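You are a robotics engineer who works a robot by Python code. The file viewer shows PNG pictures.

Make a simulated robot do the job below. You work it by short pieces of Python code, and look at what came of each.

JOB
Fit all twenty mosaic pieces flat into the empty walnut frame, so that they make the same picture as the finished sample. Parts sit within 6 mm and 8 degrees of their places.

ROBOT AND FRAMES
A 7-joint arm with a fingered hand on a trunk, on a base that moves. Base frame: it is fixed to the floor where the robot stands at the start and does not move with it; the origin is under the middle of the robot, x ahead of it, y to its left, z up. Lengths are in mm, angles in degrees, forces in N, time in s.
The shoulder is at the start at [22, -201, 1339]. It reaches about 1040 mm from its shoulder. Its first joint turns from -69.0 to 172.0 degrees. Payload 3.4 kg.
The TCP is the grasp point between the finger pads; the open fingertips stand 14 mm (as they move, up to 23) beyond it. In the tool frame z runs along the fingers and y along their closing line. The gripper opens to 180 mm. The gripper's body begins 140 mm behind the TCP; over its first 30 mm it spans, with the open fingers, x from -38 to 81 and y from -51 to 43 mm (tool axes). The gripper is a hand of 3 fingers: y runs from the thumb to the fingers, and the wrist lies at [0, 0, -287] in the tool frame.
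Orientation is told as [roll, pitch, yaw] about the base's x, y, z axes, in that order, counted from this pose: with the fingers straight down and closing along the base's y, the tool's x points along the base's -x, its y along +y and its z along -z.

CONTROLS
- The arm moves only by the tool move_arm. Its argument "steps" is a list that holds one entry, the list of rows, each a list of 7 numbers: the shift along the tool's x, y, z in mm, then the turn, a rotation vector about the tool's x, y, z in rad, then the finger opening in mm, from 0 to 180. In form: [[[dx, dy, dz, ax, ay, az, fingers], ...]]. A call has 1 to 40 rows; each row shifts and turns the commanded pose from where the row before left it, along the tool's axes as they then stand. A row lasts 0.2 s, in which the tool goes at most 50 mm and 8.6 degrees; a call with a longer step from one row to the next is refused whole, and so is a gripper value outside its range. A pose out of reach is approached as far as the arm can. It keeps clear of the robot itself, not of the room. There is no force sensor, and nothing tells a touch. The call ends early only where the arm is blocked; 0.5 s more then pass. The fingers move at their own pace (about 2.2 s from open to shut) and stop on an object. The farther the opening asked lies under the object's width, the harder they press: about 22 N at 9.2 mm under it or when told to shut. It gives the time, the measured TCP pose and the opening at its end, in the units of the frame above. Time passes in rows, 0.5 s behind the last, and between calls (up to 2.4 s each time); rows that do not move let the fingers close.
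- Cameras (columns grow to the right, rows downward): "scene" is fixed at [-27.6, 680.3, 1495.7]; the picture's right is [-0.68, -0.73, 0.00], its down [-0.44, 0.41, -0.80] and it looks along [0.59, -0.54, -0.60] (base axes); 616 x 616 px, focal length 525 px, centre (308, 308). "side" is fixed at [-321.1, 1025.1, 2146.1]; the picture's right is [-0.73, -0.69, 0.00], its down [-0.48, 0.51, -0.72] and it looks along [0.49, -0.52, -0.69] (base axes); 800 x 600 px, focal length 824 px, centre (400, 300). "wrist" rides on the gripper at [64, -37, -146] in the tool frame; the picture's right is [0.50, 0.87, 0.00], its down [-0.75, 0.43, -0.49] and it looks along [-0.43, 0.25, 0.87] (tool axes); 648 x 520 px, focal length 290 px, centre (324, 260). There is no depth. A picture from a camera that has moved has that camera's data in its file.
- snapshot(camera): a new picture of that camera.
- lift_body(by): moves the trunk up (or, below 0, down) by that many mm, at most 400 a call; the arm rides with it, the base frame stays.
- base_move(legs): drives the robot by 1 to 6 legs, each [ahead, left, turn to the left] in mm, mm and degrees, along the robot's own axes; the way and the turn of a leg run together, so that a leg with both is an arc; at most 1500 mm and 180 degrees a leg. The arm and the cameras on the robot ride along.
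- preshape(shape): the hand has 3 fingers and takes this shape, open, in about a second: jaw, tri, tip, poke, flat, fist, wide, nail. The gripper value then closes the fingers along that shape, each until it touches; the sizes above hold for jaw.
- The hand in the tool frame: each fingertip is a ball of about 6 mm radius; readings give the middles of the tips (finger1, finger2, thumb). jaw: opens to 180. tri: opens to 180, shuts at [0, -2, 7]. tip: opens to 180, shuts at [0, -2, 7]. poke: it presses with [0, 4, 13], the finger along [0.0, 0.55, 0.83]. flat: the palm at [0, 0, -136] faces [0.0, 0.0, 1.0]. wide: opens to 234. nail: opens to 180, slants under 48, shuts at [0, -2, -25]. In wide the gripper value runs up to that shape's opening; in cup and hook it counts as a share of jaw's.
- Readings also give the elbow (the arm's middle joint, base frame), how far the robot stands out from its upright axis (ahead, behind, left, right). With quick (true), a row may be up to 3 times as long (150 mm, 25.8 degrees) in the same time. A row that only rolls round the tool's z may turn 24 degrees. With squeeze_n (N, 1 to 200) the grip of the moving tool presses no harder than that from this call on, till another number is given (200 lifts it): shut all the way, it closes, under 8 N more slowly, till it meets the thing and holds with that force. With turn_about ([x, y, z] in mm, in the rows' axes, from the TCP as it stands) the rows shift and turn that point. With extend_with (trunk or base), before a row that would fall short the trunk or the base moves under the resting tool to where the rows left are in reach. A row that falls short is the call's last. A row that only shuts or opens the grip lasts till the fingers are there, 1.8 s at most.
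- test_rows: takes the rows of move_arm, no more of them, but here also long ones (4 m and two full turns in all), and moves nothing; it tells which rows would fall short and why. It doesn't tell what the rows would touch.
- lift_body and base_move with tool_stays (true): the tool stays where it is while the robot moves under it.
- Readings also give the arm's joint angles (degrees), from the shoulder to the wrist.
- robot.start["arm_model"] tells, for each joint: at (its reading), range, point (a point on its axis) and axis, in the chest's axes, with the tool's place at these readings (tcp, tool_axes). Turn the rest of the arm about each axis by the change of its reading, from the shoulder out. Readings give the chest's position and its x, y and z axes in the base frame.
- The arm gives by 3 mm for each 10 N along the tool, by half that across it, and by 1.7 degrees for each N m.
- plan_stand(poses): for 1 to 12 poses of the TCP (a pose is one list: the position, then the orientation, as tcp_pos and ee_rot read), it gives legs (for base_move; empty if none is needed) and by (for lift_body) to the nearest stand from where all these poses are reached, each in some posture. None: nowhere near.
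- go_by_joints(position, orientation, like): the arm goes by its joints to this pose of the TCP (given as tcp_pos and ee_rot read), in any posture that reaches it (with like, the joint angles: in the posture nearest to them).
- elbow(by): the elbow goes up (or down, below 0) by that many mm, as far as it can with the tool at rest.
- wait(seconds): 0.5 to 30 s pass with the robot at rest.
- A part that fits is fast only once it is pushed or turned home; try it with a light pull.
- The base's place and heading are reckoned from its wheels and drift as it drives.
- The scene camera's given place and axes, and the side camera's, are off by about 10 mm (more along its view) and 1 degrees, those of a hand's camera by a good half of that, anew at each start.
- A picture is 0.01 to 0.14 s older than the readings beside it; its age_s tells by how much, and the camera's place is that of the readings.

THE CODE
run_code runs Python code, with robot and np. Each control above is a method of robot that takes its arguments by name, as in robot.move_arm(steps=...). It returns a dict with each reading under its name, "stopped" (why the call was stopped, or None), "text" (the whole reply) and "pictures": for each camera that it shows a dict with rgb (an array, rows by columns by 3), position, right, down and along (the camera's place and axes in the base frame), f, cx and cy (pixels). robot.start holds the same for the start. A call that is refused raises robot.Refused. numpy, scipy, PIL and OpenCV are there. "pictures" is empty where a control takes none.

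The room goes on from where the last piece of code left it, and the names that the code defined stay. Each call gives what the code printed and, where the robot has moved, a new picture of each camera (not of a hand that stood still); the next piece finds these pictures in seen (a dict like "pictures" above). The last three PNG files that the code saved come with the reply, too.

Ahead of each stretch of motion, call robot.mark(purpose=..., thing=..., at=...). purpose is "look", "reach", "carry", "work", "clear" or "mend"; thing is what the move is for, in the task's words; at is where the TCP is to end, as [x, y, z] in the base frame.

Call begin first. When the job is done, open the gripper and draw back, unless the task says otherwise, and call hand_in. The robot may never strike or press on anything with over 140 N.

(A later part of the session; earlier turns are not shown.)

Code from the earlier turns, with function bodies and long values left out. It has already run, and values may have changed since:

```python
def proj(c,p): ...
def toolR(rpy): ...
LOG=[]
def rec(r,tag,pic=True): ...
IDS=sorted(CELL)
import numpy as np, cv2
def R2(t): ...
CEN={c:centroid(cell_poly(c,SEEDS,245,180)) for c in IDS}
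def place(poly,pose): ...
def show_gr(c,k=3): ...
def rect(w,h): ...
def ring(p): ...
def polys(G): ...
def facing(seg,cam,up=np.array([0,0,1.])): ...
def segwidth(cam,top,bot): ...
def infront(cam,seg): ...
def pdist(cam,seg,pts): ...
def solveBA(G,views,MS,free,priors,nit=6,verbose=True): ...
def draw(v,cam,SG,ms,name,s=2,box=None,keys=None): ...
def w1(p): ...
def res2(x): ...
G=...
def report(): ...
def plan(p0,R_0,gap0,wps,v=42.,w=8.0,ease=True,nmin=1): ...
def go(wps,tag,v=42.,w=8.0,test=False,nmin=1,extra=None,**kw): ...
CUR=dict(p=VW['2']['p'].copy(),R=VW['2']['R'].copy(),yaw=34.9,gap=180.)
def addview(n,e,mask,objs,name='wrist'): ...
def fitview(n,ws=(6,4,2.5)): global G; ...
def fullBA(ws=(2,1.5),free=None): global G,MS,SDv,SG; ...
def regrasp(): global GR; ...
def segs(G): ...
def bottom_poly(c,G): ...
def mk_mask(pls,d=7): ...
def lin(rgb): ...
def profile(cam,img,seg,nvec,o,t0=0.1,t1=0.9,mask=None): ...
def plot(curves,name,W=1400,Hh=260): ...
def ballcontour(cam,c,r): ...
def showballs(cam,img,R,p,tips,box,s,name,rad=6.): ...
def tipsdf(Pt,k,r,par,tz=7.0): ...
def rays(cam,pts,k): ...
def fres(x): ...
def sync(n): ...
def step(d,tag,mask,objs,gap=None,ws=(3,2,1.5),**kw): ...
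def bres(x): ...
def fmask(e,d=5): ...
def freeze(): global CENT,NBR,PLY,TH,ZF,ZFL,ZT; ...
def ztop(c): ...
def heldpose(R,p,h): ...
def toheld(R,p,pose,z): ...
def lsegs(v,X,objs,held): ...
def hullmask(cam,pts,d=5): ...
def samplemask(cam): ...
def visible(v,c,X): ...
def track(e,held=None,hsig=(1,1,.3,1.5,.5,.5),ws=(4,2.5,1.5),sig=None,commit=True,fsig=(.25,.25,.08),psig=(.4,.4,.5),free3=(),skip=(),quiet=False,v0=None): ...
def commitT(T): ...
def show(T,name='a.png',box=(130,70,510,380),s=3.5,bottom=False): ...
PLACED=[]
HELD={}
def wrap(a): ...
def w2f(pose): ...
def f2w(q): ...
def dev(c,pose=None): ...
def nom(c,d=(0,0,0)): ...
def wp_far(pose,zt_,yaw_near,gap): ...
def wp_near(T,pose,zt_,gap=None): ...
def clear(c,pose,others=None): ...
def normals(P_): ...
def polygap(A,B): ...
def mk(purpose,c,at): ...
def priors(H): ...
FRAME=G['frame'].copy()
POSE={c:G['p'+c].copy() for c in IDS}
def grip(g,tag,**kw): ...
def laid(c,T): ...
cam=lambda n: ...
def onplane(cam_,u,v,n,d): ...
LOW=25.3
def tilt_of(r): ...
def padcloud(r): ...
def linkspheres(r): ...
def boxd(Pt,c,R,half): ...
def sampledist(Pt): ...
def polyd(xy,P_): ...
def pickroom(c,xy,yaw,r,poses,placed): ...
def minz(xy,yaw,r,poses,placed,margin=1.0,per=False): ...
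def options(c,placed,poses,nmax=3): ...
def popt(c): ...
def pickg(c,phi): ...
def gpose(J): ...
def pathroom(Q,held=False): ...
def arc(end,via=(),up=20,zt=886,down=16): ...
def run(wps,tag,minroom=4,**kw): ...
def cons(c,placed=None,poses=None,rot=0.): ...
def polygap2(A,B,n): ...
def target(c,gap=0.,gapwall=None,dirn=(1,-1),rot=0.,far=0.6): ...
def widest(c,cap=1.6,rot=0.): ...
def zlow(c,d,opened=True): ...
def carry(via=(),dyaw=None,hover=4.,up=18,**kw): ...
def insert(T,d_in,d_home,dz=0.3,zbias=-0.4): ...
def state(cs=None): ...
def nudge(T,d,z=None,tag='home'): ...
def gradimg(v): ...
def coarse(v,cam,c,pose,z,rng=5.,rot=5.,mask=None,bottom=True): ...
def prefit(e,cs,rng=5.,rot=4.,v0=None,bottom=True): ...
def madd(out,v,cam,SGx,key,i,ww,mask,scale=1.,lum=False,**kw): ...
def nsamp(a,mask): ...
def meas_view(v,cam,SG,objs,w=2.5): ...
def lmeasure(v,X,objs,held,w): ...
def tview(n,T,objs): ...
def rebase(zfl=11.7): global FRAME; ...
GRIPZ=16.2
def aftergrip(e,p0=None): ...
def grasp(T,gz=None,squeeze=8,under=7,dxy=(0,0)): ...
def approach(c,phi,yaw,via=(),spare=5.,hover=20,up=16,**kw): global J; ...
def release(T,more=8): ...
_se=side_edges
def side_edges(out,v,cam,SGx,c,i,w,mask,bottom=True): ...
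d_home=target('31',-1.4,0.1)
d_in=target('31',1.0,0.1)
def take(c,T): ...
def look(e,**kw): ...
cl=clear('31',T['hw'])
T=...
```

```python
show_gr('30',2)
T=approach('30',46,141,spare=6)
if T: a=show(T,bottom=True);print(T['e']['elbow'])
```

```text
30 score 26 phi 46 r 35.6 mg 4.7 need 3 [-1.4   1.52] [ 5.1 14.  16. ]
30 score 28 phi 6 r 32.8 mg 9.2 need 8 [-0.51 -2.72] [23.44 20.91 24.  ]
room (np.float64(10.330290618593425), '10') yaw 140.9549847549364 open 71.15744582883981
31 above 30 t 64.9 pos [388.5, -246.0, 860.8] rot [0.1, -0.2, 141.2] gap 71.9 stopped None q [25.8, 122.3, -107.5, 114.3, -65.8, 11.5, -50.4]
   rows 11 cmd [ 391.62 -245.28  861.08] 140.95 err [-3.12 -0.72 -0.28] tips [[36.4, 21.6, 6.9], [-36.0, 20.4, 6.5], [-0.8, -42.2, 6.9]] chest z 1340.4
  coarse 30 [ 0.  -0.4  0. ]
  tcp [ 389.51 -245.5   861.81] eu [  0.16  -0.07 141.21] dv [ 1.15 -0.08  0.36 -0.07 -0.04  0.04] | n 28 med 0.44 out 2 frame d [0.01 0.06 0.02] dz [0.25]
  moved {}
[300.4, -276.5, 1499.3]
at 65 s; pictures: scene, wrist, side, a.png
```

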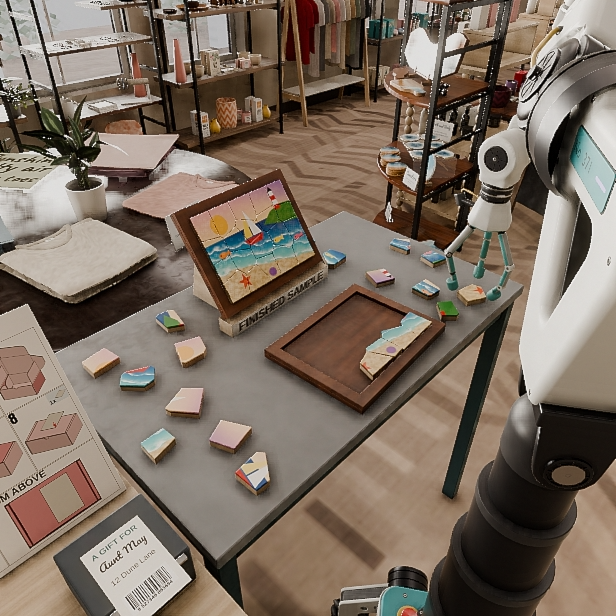

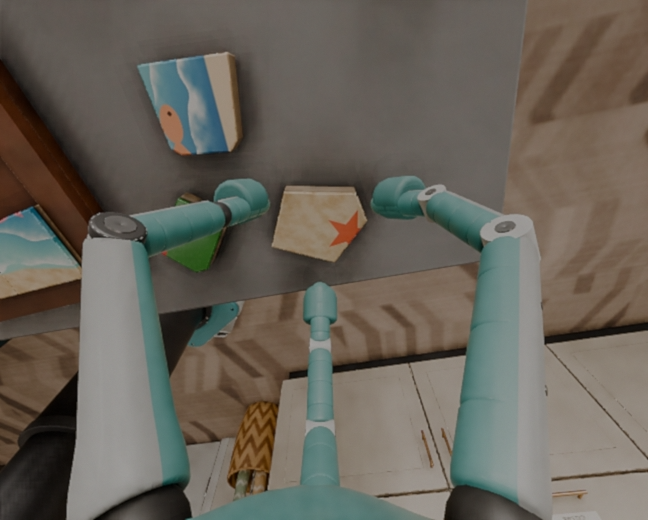

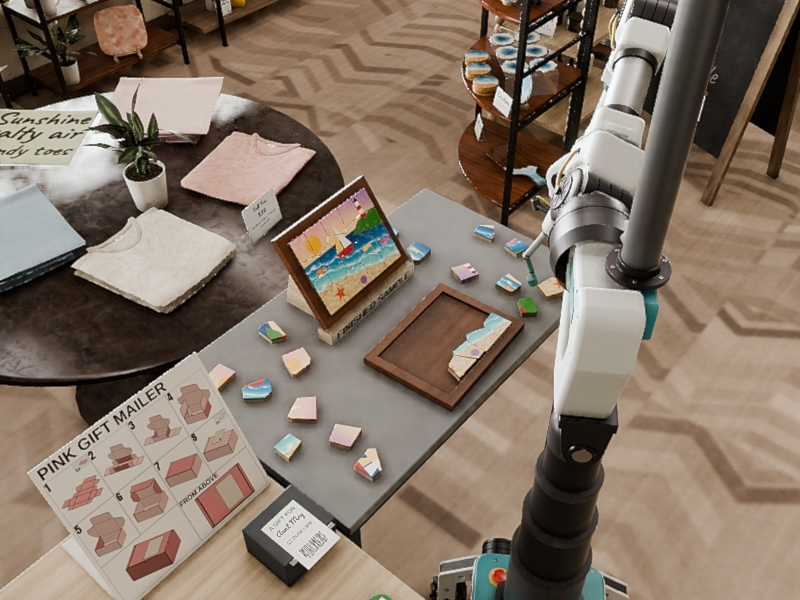

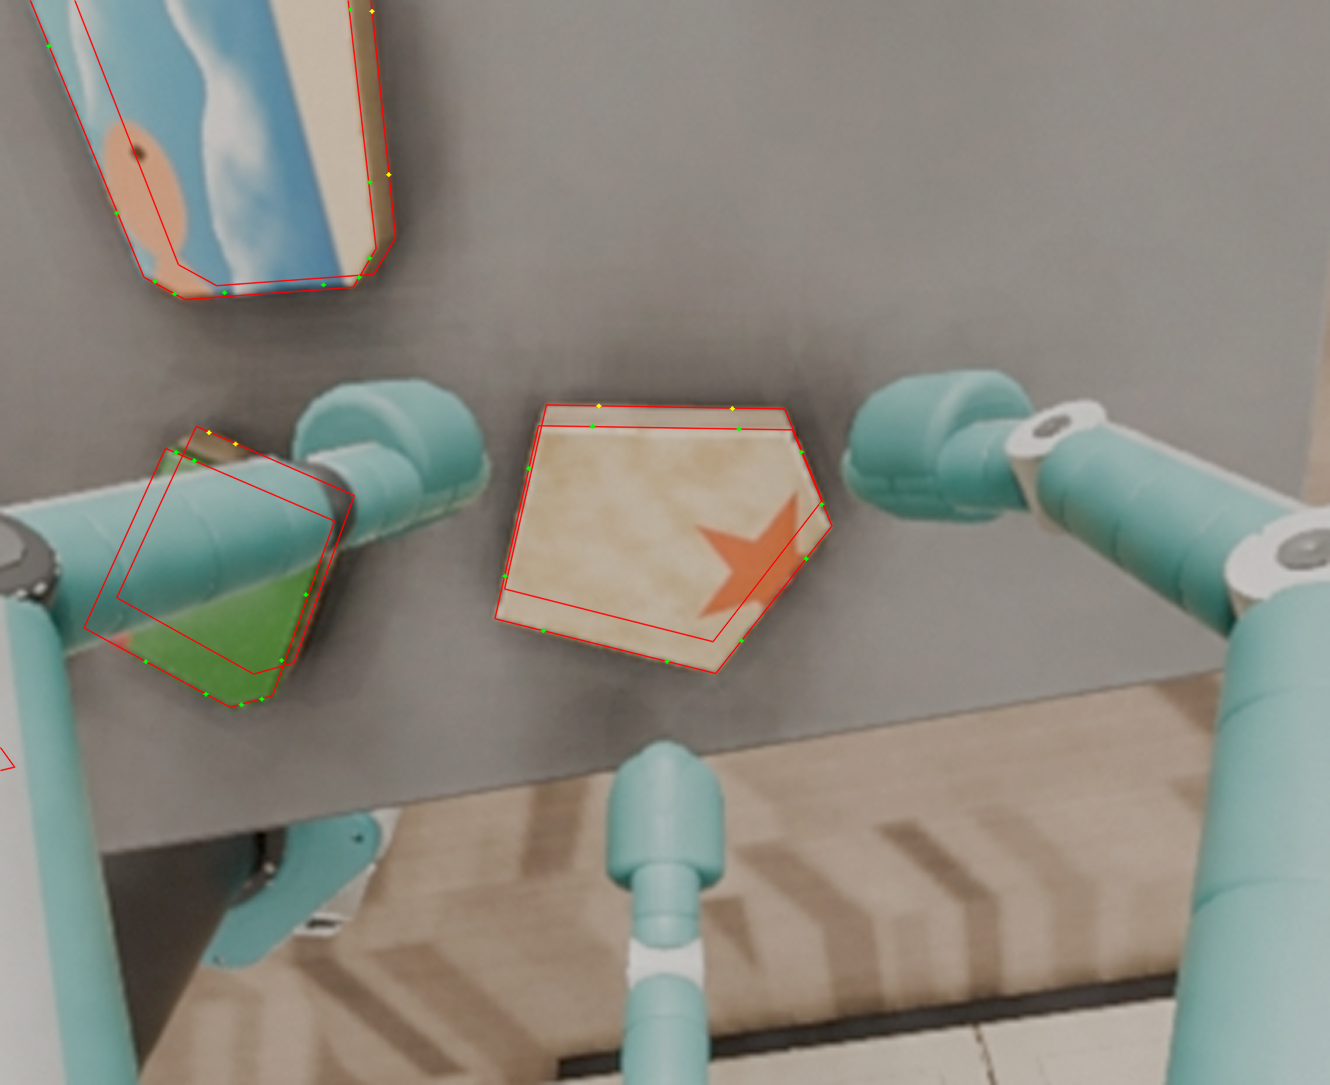

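```python
tview('31',T,['frame','30','10','14'])
Gold=dict(G);fullBA((2,1.5));print('seed change',np.abs(G['seeds']-Gold['seeds']).max())
rebase();J['g']=pickg('30',46)
T=track(LOG[31],ws=(2,1.5),v0=G['v31'])
def grasp(T,gz=None,squeeze=8,under=7,dxy=(0,0)):
    c=J['c'];xy,y=gpose(J);E=T['e']['cmd']['p']-T['p'];ey=wrap(T['e']['cmd']['yaw']-T['eu'][2]);z=ZT+TH+(gz or GRIPZ)
    E[2]=0.5*E[2]-0.1;p=np.r_[xy+dxy,z]+E;J['shut']=2*(J['g']['r']-6)-under;g_=CUR['gap']
    e=go([(p[0],p[1],p[2]+11,y+ey,g_),(*p,y+ey,g_)],'grip '+c,v=20,extra=[g_,J['shut']],squeeze_n=squeeze)
    return aftergrip(e)
T=grasp(T,squeeze=4);a=show(T,bottom=True)
```

```text
n 1522 med 0.55 out 0.037 prior 37.6
n 1540 med 0.55 out 0.03 prior 37.9
mount [ 2.42 -1.15 -1.44 -0.43  0.28 -0.14] +- [0.28 0.29 0.05 0.03 0.03 0.05]
fs [0.] +- [0.]
pic [250.48 184.45] +- [0.24 0.21]
ins [0.28] +- [0.02]
z [810.82  13.93  18.99  11.26] +- [0.28 0.1  0.11 0.25]
frame [459.01  58.45 -83.75] +- [0.27 0.27 0.05]
fdim [250.84 184.56 293.59 227.57] +- [0.19 0.16 0.23 0.19]
sample [729.22  81.88 948.76 -85.15  54.85   0.04] +- [0.29 0.29 0.26 0.08 0.09 0.06]
S [-11.7    3.52  -5.76  -0.36   0.16  -1.22] 119
D [ 7.86 11.06 -7.32  0.12 -0.49 -0.84] 100
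0 [-4.15 -4.28 -0.36 -0.03  0.08 -0.16] 74
1 [-1.08 -2.16 -0.5   0.04 -0.01 -0.08] 90
2 [-0.28 -0.36  0.07 -0.05  0.03 -0.03] 88
3 [-0.27  0.52  0.    0.03  0.    0.05] 67
4 [-0.01  0.96  0.24  0.03  0.04  0.02] 31
5 [ 0.2  -0.37 -0.39  0.05 -0.01 -0.01] 13
6 [-0.63  0.55 -0.38  0.03  0.02  0.05] 29
7 [ 0.24 -0.83 -0.32  0.05 -0.01 -0.  ] 13
9 [ 0.48 -0.13  0.44 -0.11  0.04 -0.01] 44
13 [-0.14  0.06  0.28 -0.01 -0.05 -0.01] 32
19 [-0.03 -0.1   0.01 -0.    0.01 -0.03] 19
24 [-0.35 -0.41  0.71 -0.04  0.02 -0.  ] 27
31 [ 0.94  0.24  0.25 -0.13  0.05 -0.01] 24
seed change 0.451657388835347
  tcp [ 389.17 -245.54  861.62] eu [  0.16  -0.12 141.12] dv [ 0.81 -0.11  0.17 -0.03 -0.   -0.05] | n 28 med 0.43 out 2 frame d [-0.03  0.02  0.  ] dz [0.23]
  moved {}
32 grip 30 t 67.2 pos [391.8, -246.7, 839.5] rot [0.1, -0.2, 141.3] gap 55.4 stopped None q [24.6, 118.8, -107.7, 112.2, -66.2, 9.5, -49.0]
   rows 6 cmd [ 393.66 -245.32  840.58] 140.93 err [-1.86 -1.38 -1.08] tips [[28.6, 17.0, 7.0], [-28.6, 17.0, 7.2], [-0.3, -32.7, 6.7]] chest z 1340.4
  coarse 30 [-0.4 -0.4  0. ]
  free fit z,tilt [-0.58 -0.97 -0.66] +- [0.5  0.7  0.62]
  tcp [ 391.64 -245.65  841.39] eu [  0.12  -0.07 141.19] dv [-0.35  0.09  0.67 -0.09  0.   -0.04] | n 23 med 0.57 out 0 frame d [-0.02 -0.01  0.  ] dz [0.2]
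  moved {}
held [ -1.63   2.57  16.64 103.78   0.12   0.07]
  grip centre in tool [-0.5   0.81 16.64] width 59.1 read 55.4 edges 5
at 67 s; pictures: scene, wrist, side, a.png
```

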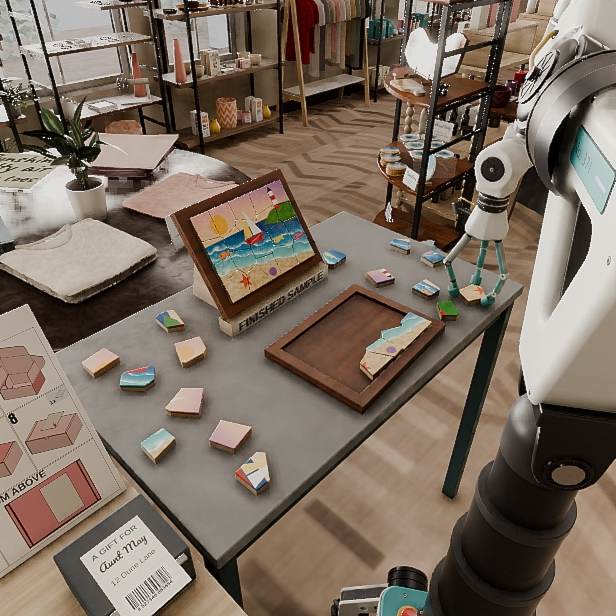

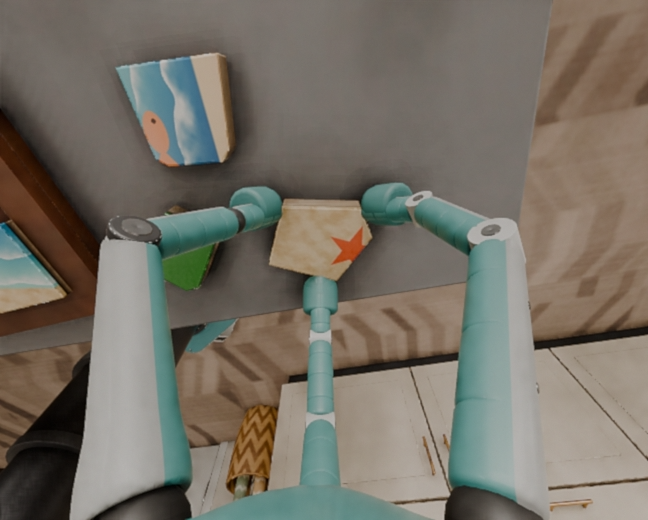

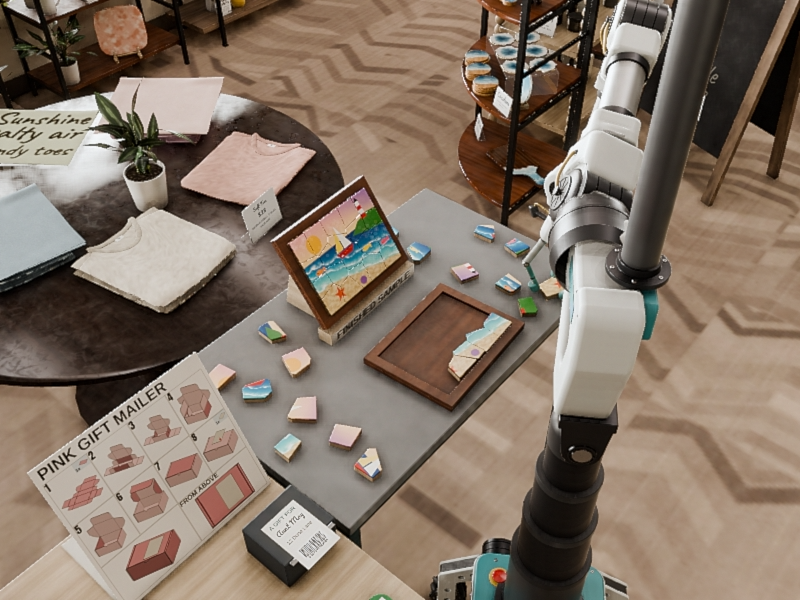

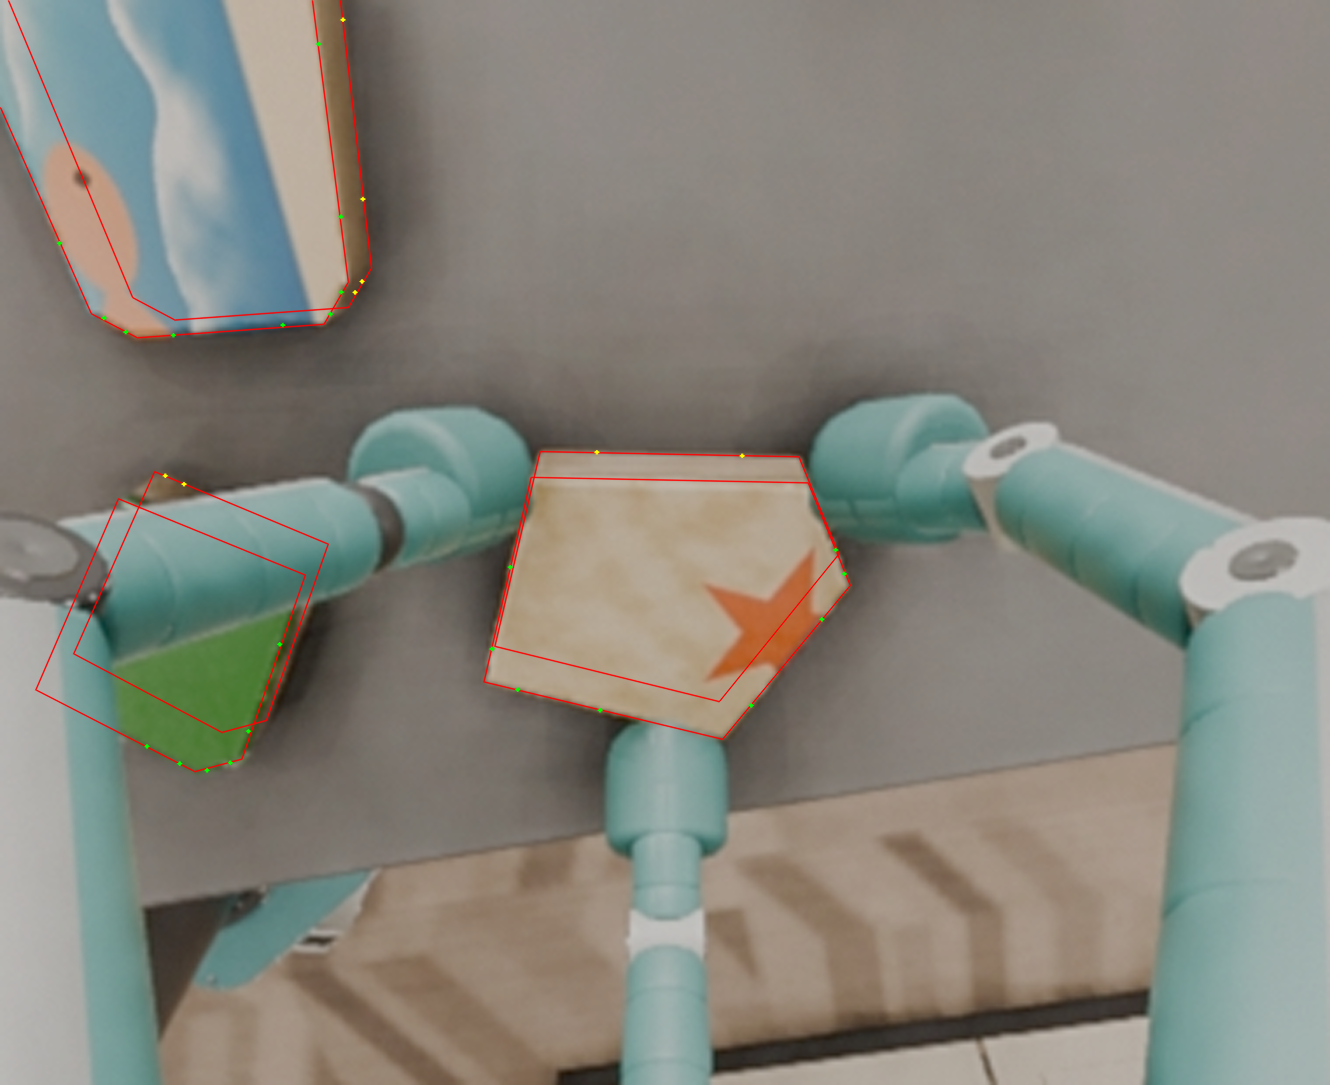

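```python
show(T,name='a.png'); print(CUR, HELD, J); print(len(LOG)); state()
print({c:NBR[c] for c in IDS})
```

```text
{'p': array([ 393.66, -245.32,  840.58]), 'R': array([[ 0.78, -0.63,  0.  ],
       [-0.63, -0.78,  0.  ],
       [ 0.  ,  0.  , -1.  ]]), 'yaw': 140.92641999887977, 'gap': 52.09528027068676} {'h': array([ -1.63,   2.57,  16.64, 103.78,   0.12,   0.07]), 'h0': array([ -1.63,   2.57,  16.64, 103.78,   0.12,   0.07]), 'c': '30'} {'c': '30', 'g': {'score': np.float64(25.64550323078156), 'phi': 46, 'c': array([-1.44,  1.52]), 'r': np.float64(35.54764013534338), 'off': array([ 5.12, 14.  , 16.  ]), 'mg': np.float64(4.9054461923367825), 'need': np.float64(2.8843343918914743), 'tr': [1, 4, 3], 'cp': array([[ 18.72,  23.16],
       [-29.93,  10.11],
       [  8.36, -26.66]])}, 'yaw': np.float64(140.9549847549364), 'open': np.float64(71.15744582883981), 'shut': np.float64(52.09528027068676)}
33
   34 dev [ 0.78 -0.91 -0.01] {'R': -0.33, 'B': -0.58, '33': -0.63}
   33 dev [ 1.88 -1.05  0.17] {'34': -0.63, 'B': -0.8, '32': -0.33}
   32 dev [2.13 1.88 1.6 ] {'33': -0.33, 'B': 1.97, '31': 0.35}
   31 dev [ 0.31  3.73 -1.59] {'32': 0.35, 'B': 3.21}
{'00': ['T', '01', '10', 'L'], '01': ['T', '02', '12', '11', '10', '00'], '02': ['T', '03', '13', '12', '01'], '03': ['T', '04', '13', '02'], '04': ['T', 'R', '14', '13', '03'], '10': ['00', '01', '11', '21', '20', 'L'], '11': ['01', '12', '22', '21', '10'], '12': ['01', '02', '13', '22', '11'], '13': ['02', '03', '04', '14', '23', '22', '12'], '14': ['04', 'R', '24', '23', '13'], '20': ['10', '21', '30', 'L'], '21': ['10', '11', '22', '32', '31', '30', '20'], '22': ['12', '13', '23', '33', '32', '21', '11'], '23': ['13', '14', '24', '34', '33', '22'], '24': ['14', 'R', '34', '23'], '30': ['20', '21', '31', 'B', 'L'], '31':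 ['21', '32', 'B', '30'], '32': ['21', '22', '33', 'B', '31'], '33': ['22', '23', '34', 'B', '32'], '34': ['23', '24', 'R', 'B', '33']}
at 67 s; pictures: a.png
```

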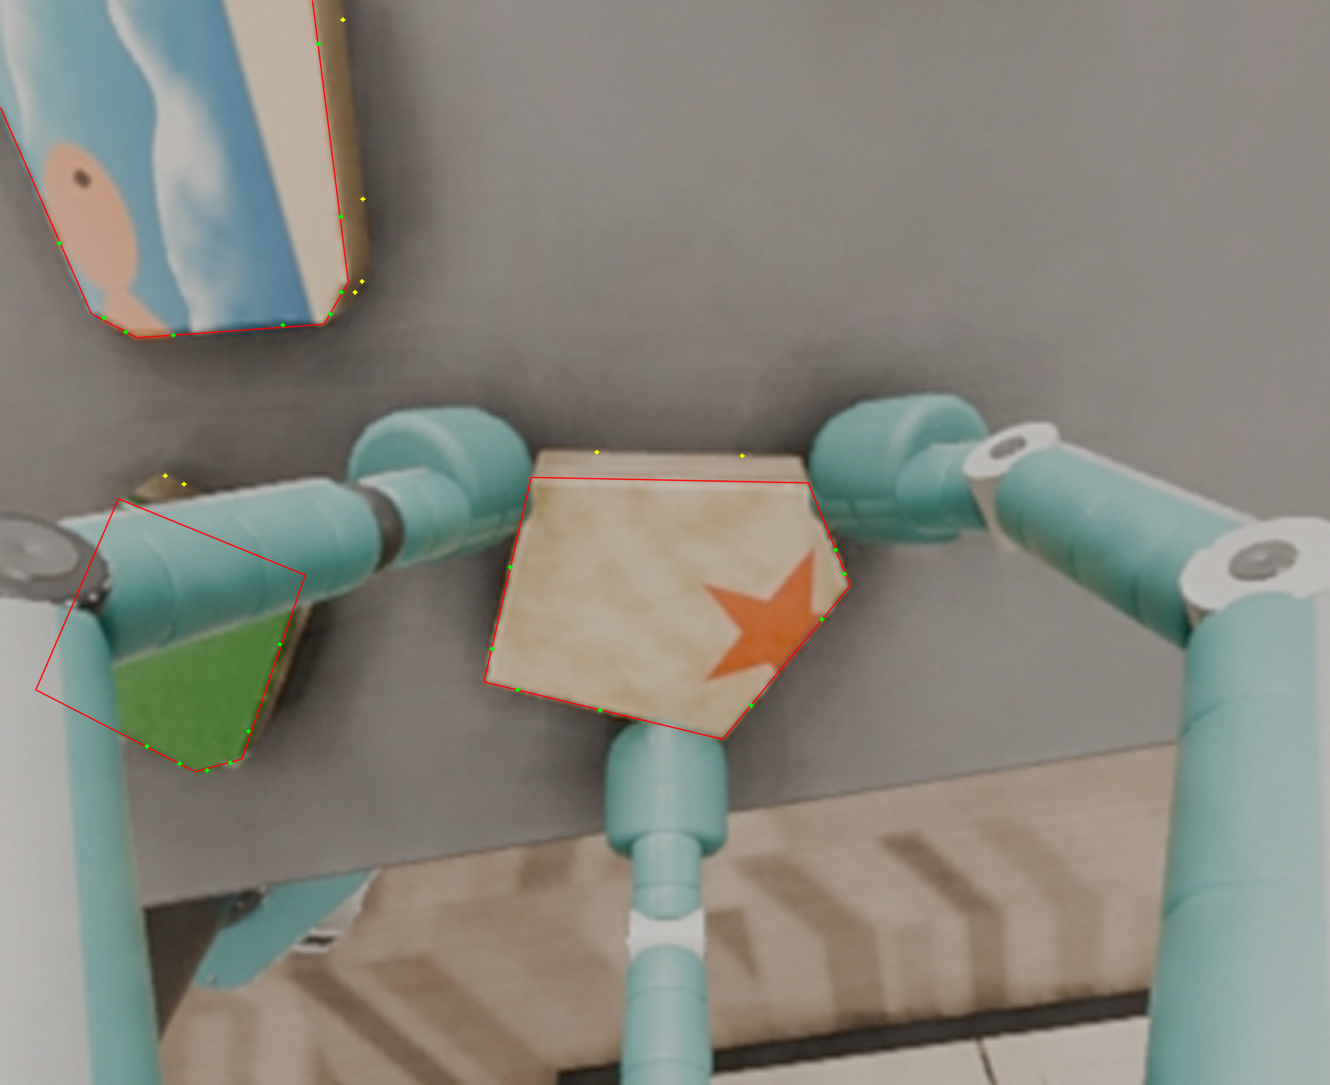

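```python
import cv2
from PIL import Image
def planview(extra={},pads=None,name='p.png',s=4.6):
    W,H=int(290*s),int(225*s);im=np.full((H,W,3),255,np.uint8)
    f=lambda q:np.round(np.c_[W/2+q[:,0]*s,H/2-q[:,1]*s]*8).astype(np.int32)
    cv2.polylines(im,[f(rect(*G['fdim'][:2]))],True,(90,50,10),2,cv2.LINE_AA,3);cv2.polylines(im,[f(rect(*G['fdim'][2:]))],True,(90,50,10),1,cv2.LINE_AA,3)
    for c in IDS:
        cv2.polylines(im,[f(place(PLY[c],np.r_[CEN[c],0]))],True,(200,200,200),1,cv2.LINE_AA,3)
        cv2.putText(im,c,tuple((f(CEN[c][None])[0]//8).tolist()),0,.6,(0,0,0),1)
    for c in PLACED: cv2.polylines(im,[f(place(PLY[c],w2f(POSE[c])))],True,(0,0,220),1,cv2.LINE_AA,3)
    for c,q in extra.items(): cv2.polylines(im,[f(place(PLY[c],w2f(q)))],True,(220,0,0),1,cv2.LINE_AA,3)
    if pads is not None:
        xy,yaw,r=pads;pc=padcloud(r);w=(pc@toolR([0,0,yaw]).T)[:,:2]+xy;q=f((w-FRAME[:2])@R2(FRAME[2]))//8
        for (u,v),z in zip(q,pc[:,2]):
            if z>LOW-8: cv2.circle(im,(int(u),int(v)),1,(0,int(255-(z-LOW+8)*20),0) if z<LOW-1 else (255,0,255),-1)
    Image.fromarray(im).save(name)
c='30';pose=nom(c,(2.5,-0.6,0));w=wp_far(pose,0,172,0)
planview({c:pose},(np.array(w[:2]),w[3],J['g']['r']-2.8))
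print(cons(c)); print(widest(c), target(c,-0.4,-0.5), w)
```

```text
[('31', array([ 0.95, -0.3 ]), np.float64(-1.0738707033410932)), ('B', array([ 0., -1.]), np.float64(0.33138775872509996)), ('L', array([-1.,  0.]), np.float64(0.45743662963170095))]
(array([0.15, 6.  , 0.  ]), np.float64(0.6025775292569114)) [0.14 2.68 0.  ] (np.float64(385.2274757120848), np.float64(145.6691913643704), np.float64(16.64319865414095), np.float64(172.47412868117806), 0)
at 67 s; pictures: p.png
```

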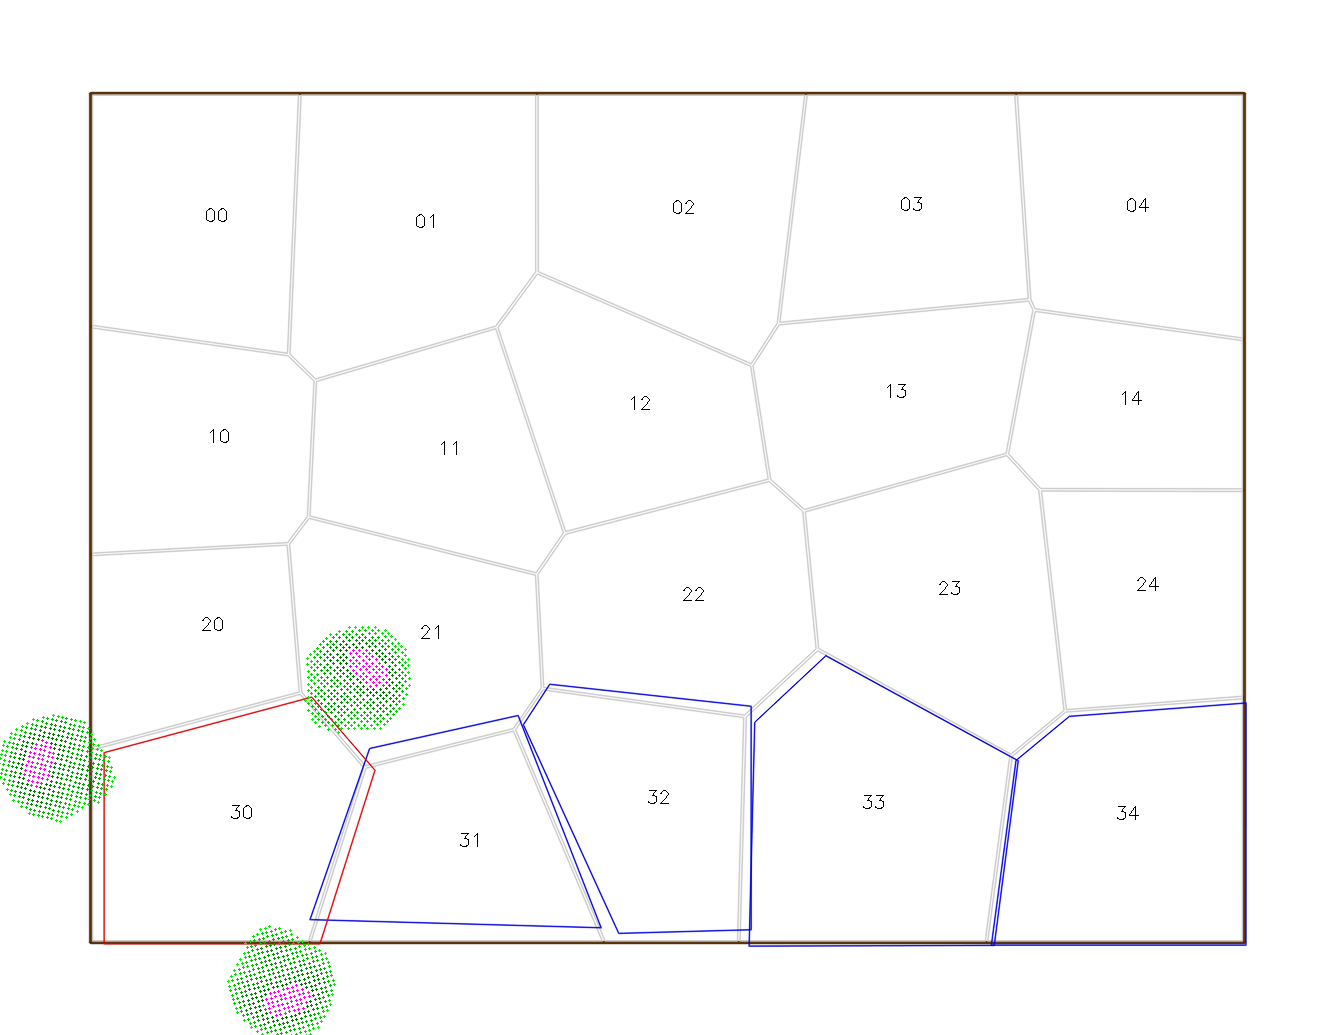

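```python
lib=r'''
def carry(via=(),dyaw=None,hover=4.,up=18,d=None,**kw):
    c=J['c']
    if d is None: d,m=widest(c)
    pose=nom(c,d);print('entry',d,clear(c,pose),'home',target(c,-.3,-.3));J['din']=np.array(d,float)
    dy=wrap(pose[2]-POSE[c][2]) if dyaw is None else dyaw
    w=wp_far(pose,ZT+ZFL+2*TH+hover,CUR['yaw']+dy,CUR['gap']);mk('carry',c,(w[0],w[1],zlow(c,d)+HELD['h'][2]))
    e=run(arc(w,via,up=up,zt=890),'hover '+c,**kw)
    if e: return look(e)
'''
open('lib11.py','w').write(lib);exec(lib)
T=carry(d=(0.9,8.5,0)); show(T)
```

```text
entry (0.9, 8.5, 0) {'31': 0.75, 'B': 8.83, 'L': 1.36} home [0.14 3.01 0.  ]
33 hover 30 t 71.0 pos [393.4, 146.0, 869.4] rot [-0.2, -0.1, 172.3] gap 55.2 stopped None q [19.9, 71.6, -47.5, 134.8, -121.4, 84.3, 9.5]
   rows 13 cmd [394.1  148.25 871.03] 172.47 err [-0.7  -2.25 -1.63] tips [[28.6, 17.0, 7.0], [-28.6, 17.0, 7.2], [-0.3, -32.7, 6.7]] chest z 1337.4
  tcp [392.97 147.47 869.15] eu [ -0.21   0.04 172.27] dv [-0.1   0.42 -0.91 -0.04 -0.13  0.02] | n 33 med 0.48 out 0 frame d [ 0.03 -0.1   0.  ] dz [0.42]
  held [ -1.6    2.49  16.88 104.09  -0.11  -0.29] +- [0.13 0.1  0.23 0.29 0.46 0.37] change [ 0.03 -0.08  0.24  0.31 -0.22 -0.35] edges 5 
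   world [391.07 145.28 -83.63] top 852.26 lean [ 0.23 -0.13]
  moved {'31': [0.1, 0.4, -0.1], '33': [-0.3, 0.3, -0.5]}
  dev [1.31 7.34 0.11] gaps {'31': -0.6, 'B': 7.62, 'L': 1.74} bottom over floor 15.8
at 71 s; pictures: scene, wrist, side, a.png
```

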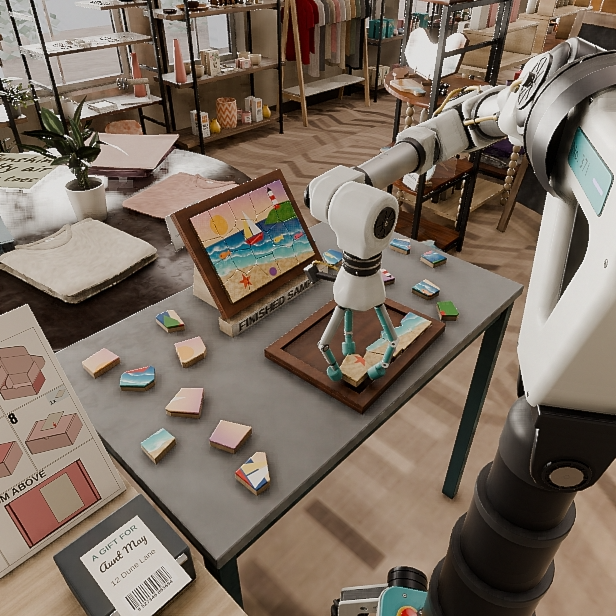

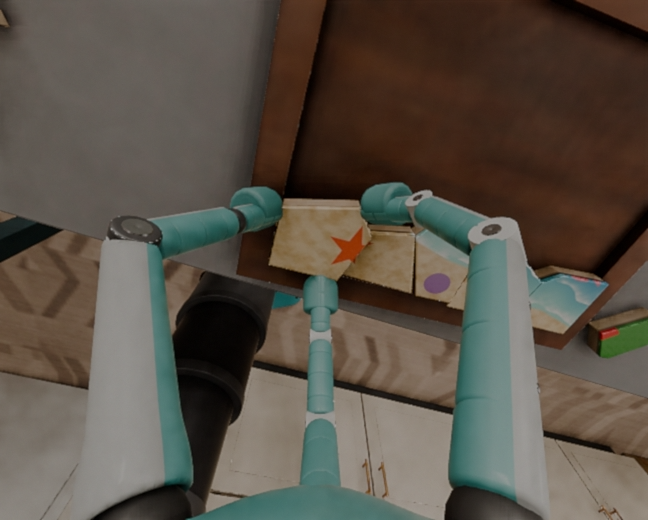

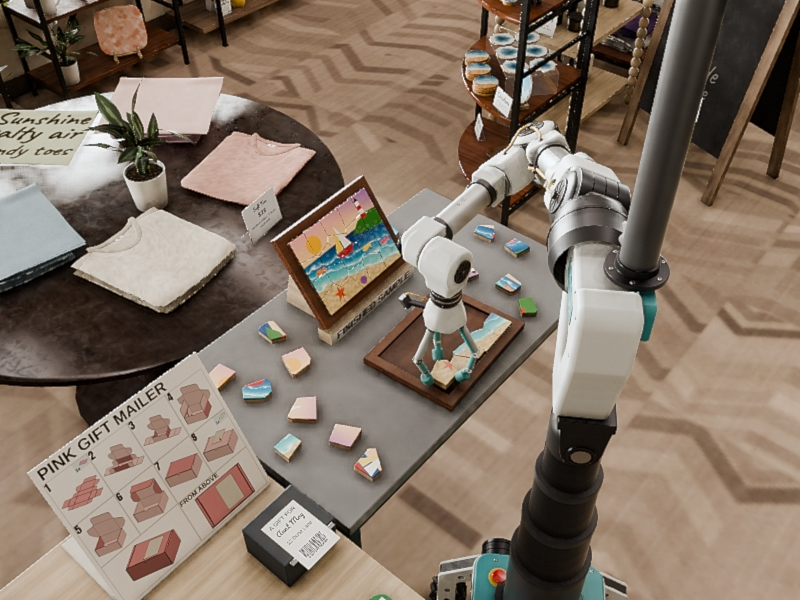

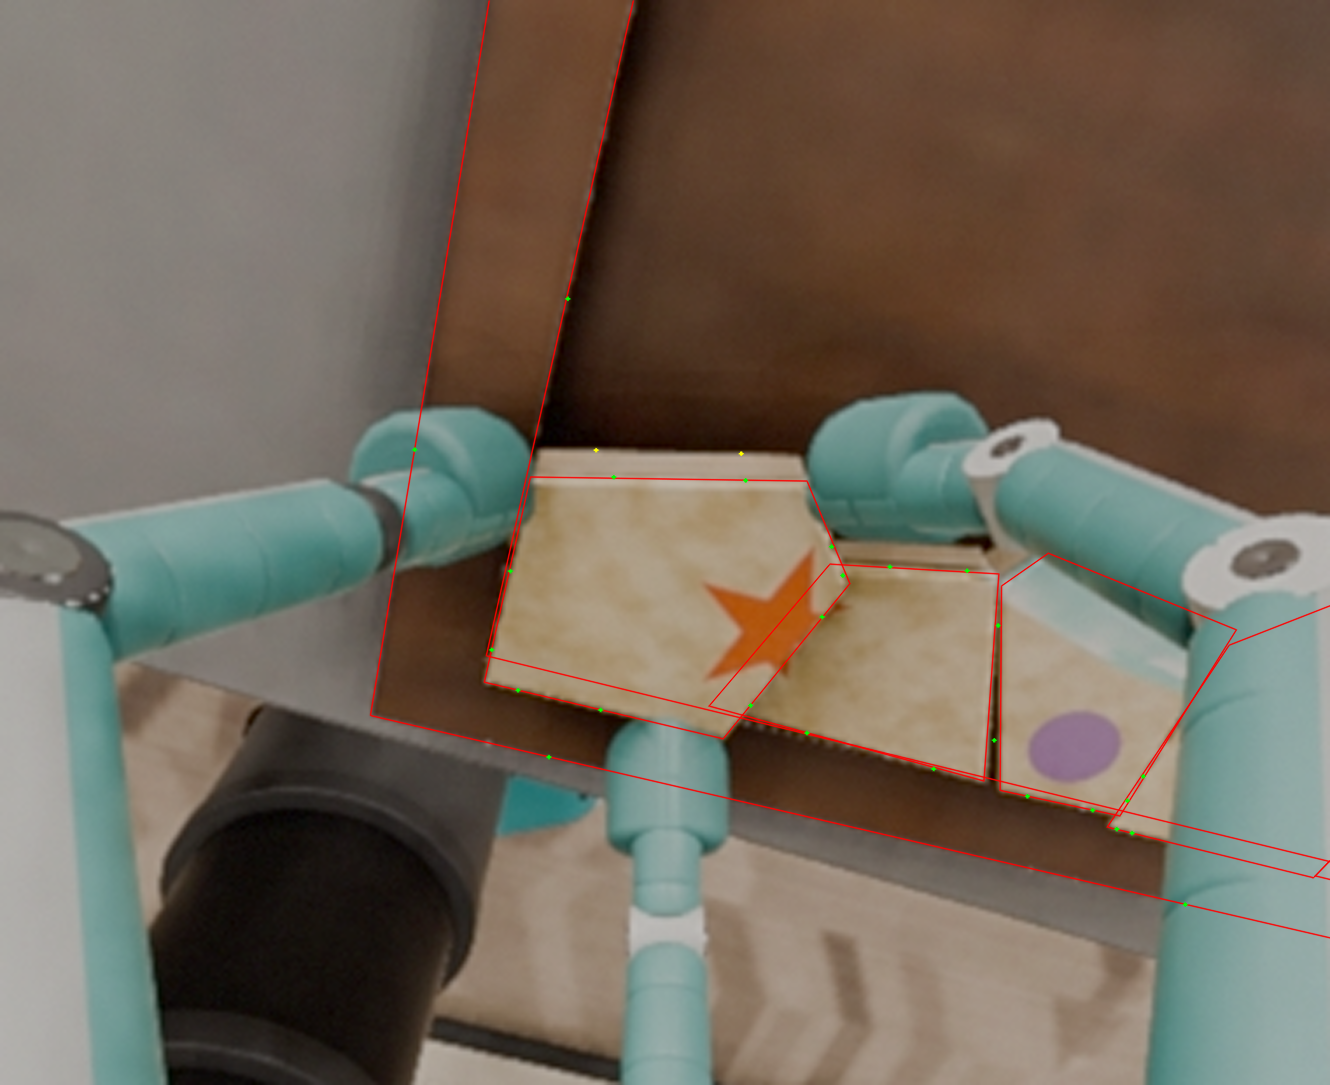

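```python
lib=r'''
ZS=ZT+ZFL+TH
def slide(T,pts,tag='in',v=12,**kw):
    """held piece through these (dev, height of its underside over the floor) points"""
    c=J['c'];p,R,gp=CUR['p'],CUR['R'],CUR['gap'];rows=[]
    for d,h in pts:
        w=wp_near(T,nom(c,d),ZS+h);r_,p,R,Q=plan(p,R,gp,[w],v=v,ease=False);rows+=r_;yw=w[3]
    r=robot.move_arm(steps=[rows],**kw);e=rec(r,tag+' '+c);CUR.update(p=p,R=R,yaw=yw);e['cmd']=dict(CUR);print('   rows',len(rows),'tips',r['fingertips'])
    return look(e,psig=(.8,.8,1.))
def hlow(d): return zlow(J['c'],d)-ZS
'''
open('lib11.py','a').write(lib);exec(lib)
for d in [(0.6,10.5,0),(0.8,10.5,0),(1.3,-0.5,0)]: print(d,clear('30',nom('30',d)),hlow(d))
```

```text
(0.6, 10.5, 0) {'31': 1.15, 'B': 10.83, 'L': 1.06} 5.417202044371379
(0.8, 10.5, 0) {'31': 0.96, 'B': 10.83, 'L': 1.26} 5.917202044371379
(1.3, -0.5, 0) {'31': -3.01, 'B': -0.17, 'L': 1.76} 1.7739042569849062
at 71 s; pictures: none, as the robot has not moved
```

```python
print([ (d,round(hlow(d),1)) for d in [(0.8,7,0),(1,5,0),(1.0,3,0),(1.2,1,0)]])
T=slide(T,[((0.5,10.5,0),15.6),((0.6,10.5,0),6.4),((1.0,3,0),4.8),((1.3,-0.6,0),2.0)]); show(T); state()
```

```text
[((0.8, 7, 0), np.float64(3.2)), ((1, 5, 0), np.float64(1.8)), ((1.0, 3, 0), np.float64(1.8)), ((1.2, 1, 0), np.float64(1.8))]
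34 in 30 t 72.6 pos [384.2, 147.3, 857.4] rot [-0.2, -0.1, 172.3] gap 55.9 stopped None q [18.5, 70.6, -48.7, 134.7, -123.9, 83.7, 10.3]
   rows 5 tips [[28.6, 17.0, 7.0], [-28.6, 17.0, 7.2], [-0.3, -32.7, 6.7]]
  tcp [384.87 147.35 856.3 ] eu [ -0.23  -0.09 172.25] dv [ 0.26 -0.28 -0.74  0.    0.03 -0.04] | n 29 med 0.44 out 1 frame d [-0.07  0.1  -0.01] dz [0.49]
  held [ -1.66   2.46  16.77 103.77   0.28  -0.73] +- [0.12 0.09 0.22 0.29 0.46 0.36] change [-0.16  0.03  0.13 -0.33  0.27 -0.62] edges 5 
   world [382.88 145.21 -83.99] top 839.52 lean [ 0.75 -0.61]
  moved {'31': [-0.3, -1.4, 1.1], '32': [0.1, 0.5, -0.1], '33': [0.1, -0.1, 0.4]}
  dev [ 0.62 -0.77 -0.23] gaps {'31': -0.28, 'B': -0.51, 'L': 0.97} bottom over floor 3.1
   34 dev [ 0.87 -0.55  0.11] {'R': -0.46, 'B': -0.27, '33': -0.27}
   33 dev [ 1.62 -1.19  0.13] {'34': -0.27, 'B': -0.92, '32': -0.35}
   32 dev [1.83 2.05 1.67] {'33': -0.35, 'B': 2.13, '31': -0.47}
   31 dev [ 1.34  3.45 -0.62] {'32': -0.47, 'B': 3.44}
at 73 s; pictures: scene, wrist, side, a.png
```

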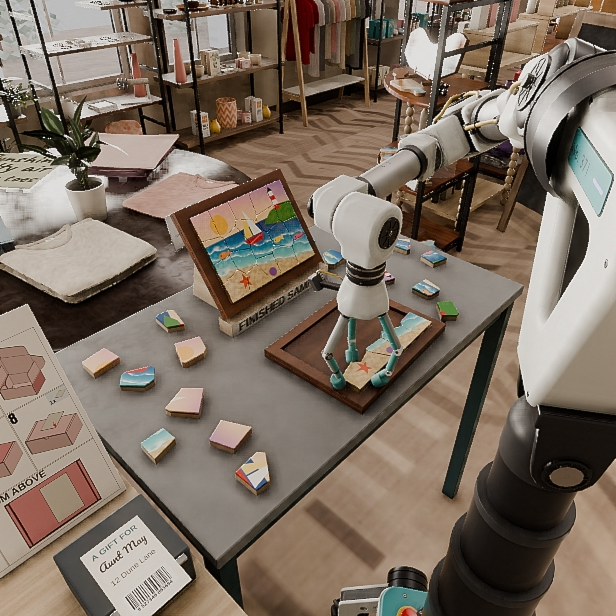

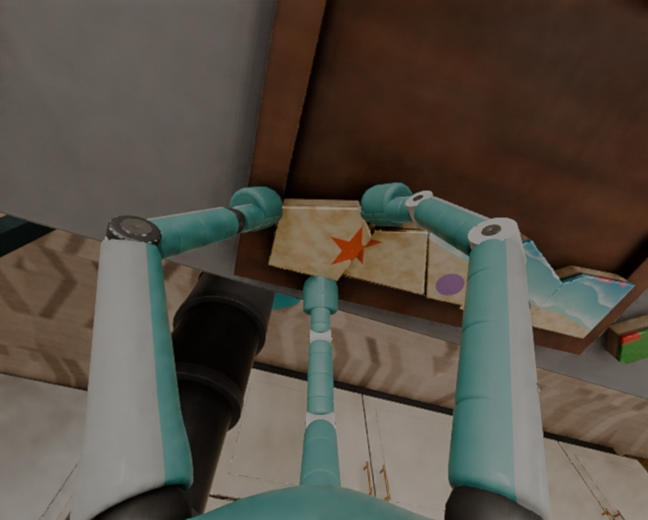

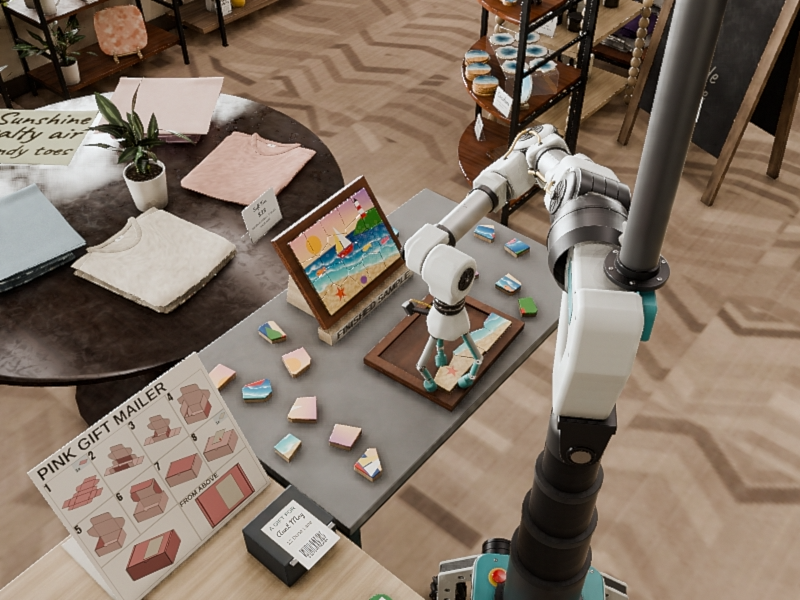

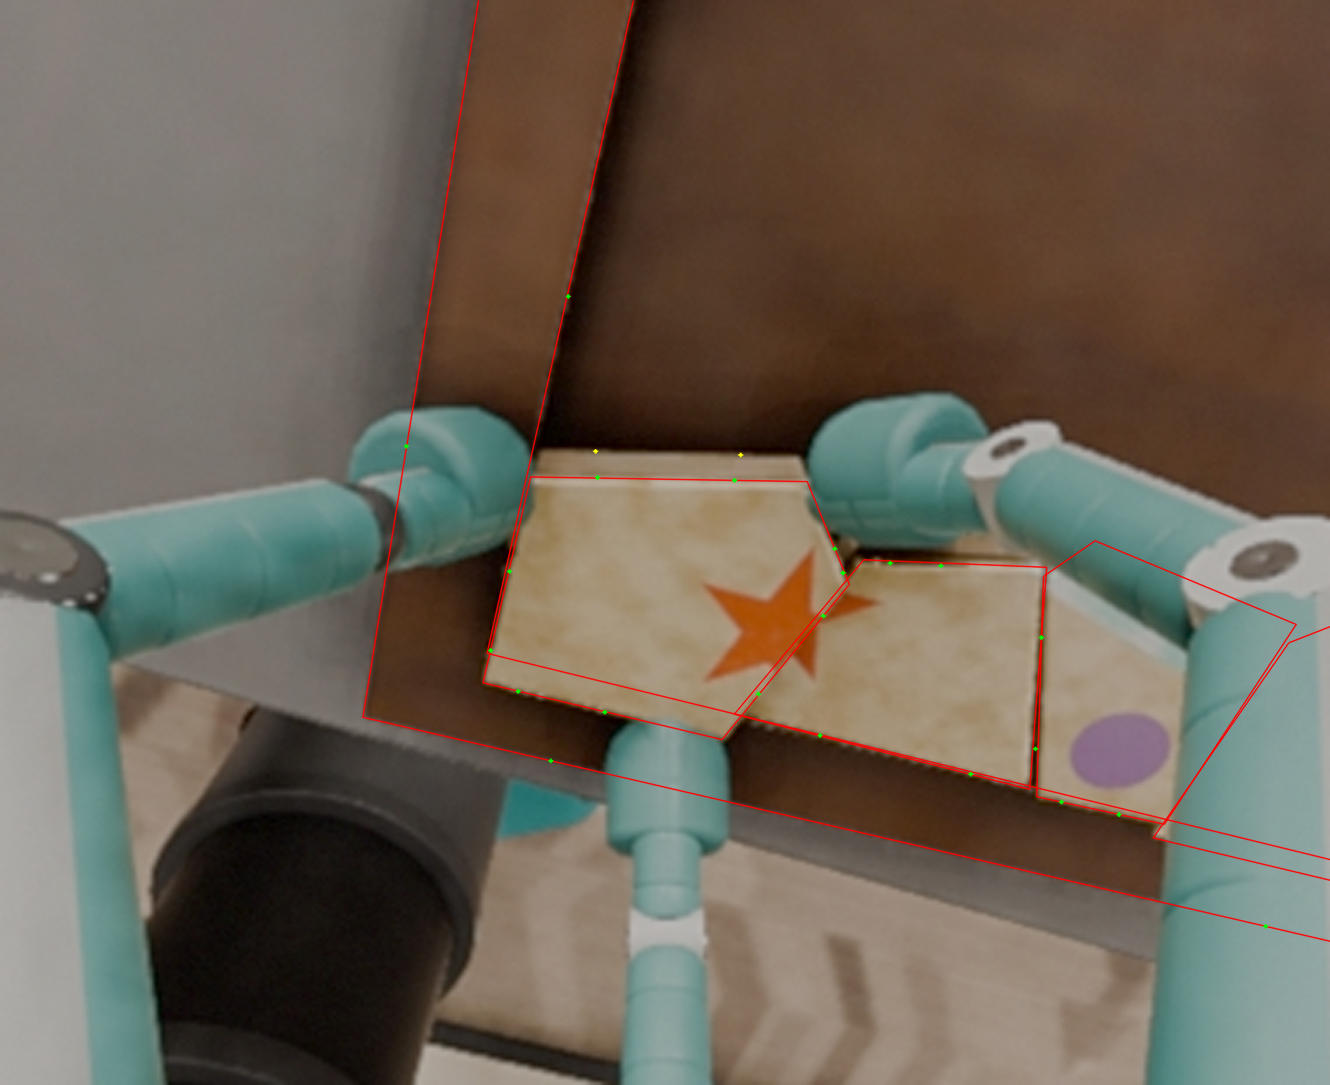

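```python
T=release(T); show(T,name='a.png'); state()
```

```text
35 open 30 t 73.7 pos [384.3, 147.5, 857.6] rot [-0.2, -0.1, 172.3] gap 62.9 stopped None q [18.6, 70.6, -48.6, 134.7, -123.8, 83.7, 10.3]
   tips [[32.3, 18.4, 7.2], [-32.1, 17.4, 7.1], [0.0, -36.0, 6.5]]
  free fit [ 0.53 -1.01 -0.73] z,tilt [-2.01 -1.54 -0.05] +- [0.53 0.48 0.77] dz [0.44]
  tcp [384.94 147.62 856.57] eu [ -0.26  -0.1  172.25] dv [ 0.26 -0.18 -0.63  0.03  0.02 -0.04] | n 29 med 0.56 out 2 frame d [-0.03  0.09 -0.  ] dz [0.39]
  moved {'30': [0.5, 0.2, -0.4]}
   30 dev [ 0.61 -0.22 -0.64] {'31': 0.05, 'B': -0.08, 'L': 0.78}
   34 dev [ 1.1  -0.57  0.06] {'R': -0.67, 'B': -0.27, '33': -0.23}
   33 dev [ 1.76 -1.19  0.21] {'34': -0.23, 'B': -0.95, '32': -0.25}
   32 dev [1.89 2.01 1.71] {'33': -0.25, 'B': 2.08, '31': -0.54}
   31 dev [ 1.43  3.42 -0.71] {'32': -0.54, 'B': 3.36, '30': 0.05}
   30 dev [ 0.61 -0.22 -0.64] {'31': 0.05, 'B': -0.08, 'L': 0.78}
at 74 s; pictures: scene, wrist, side, a.png
```

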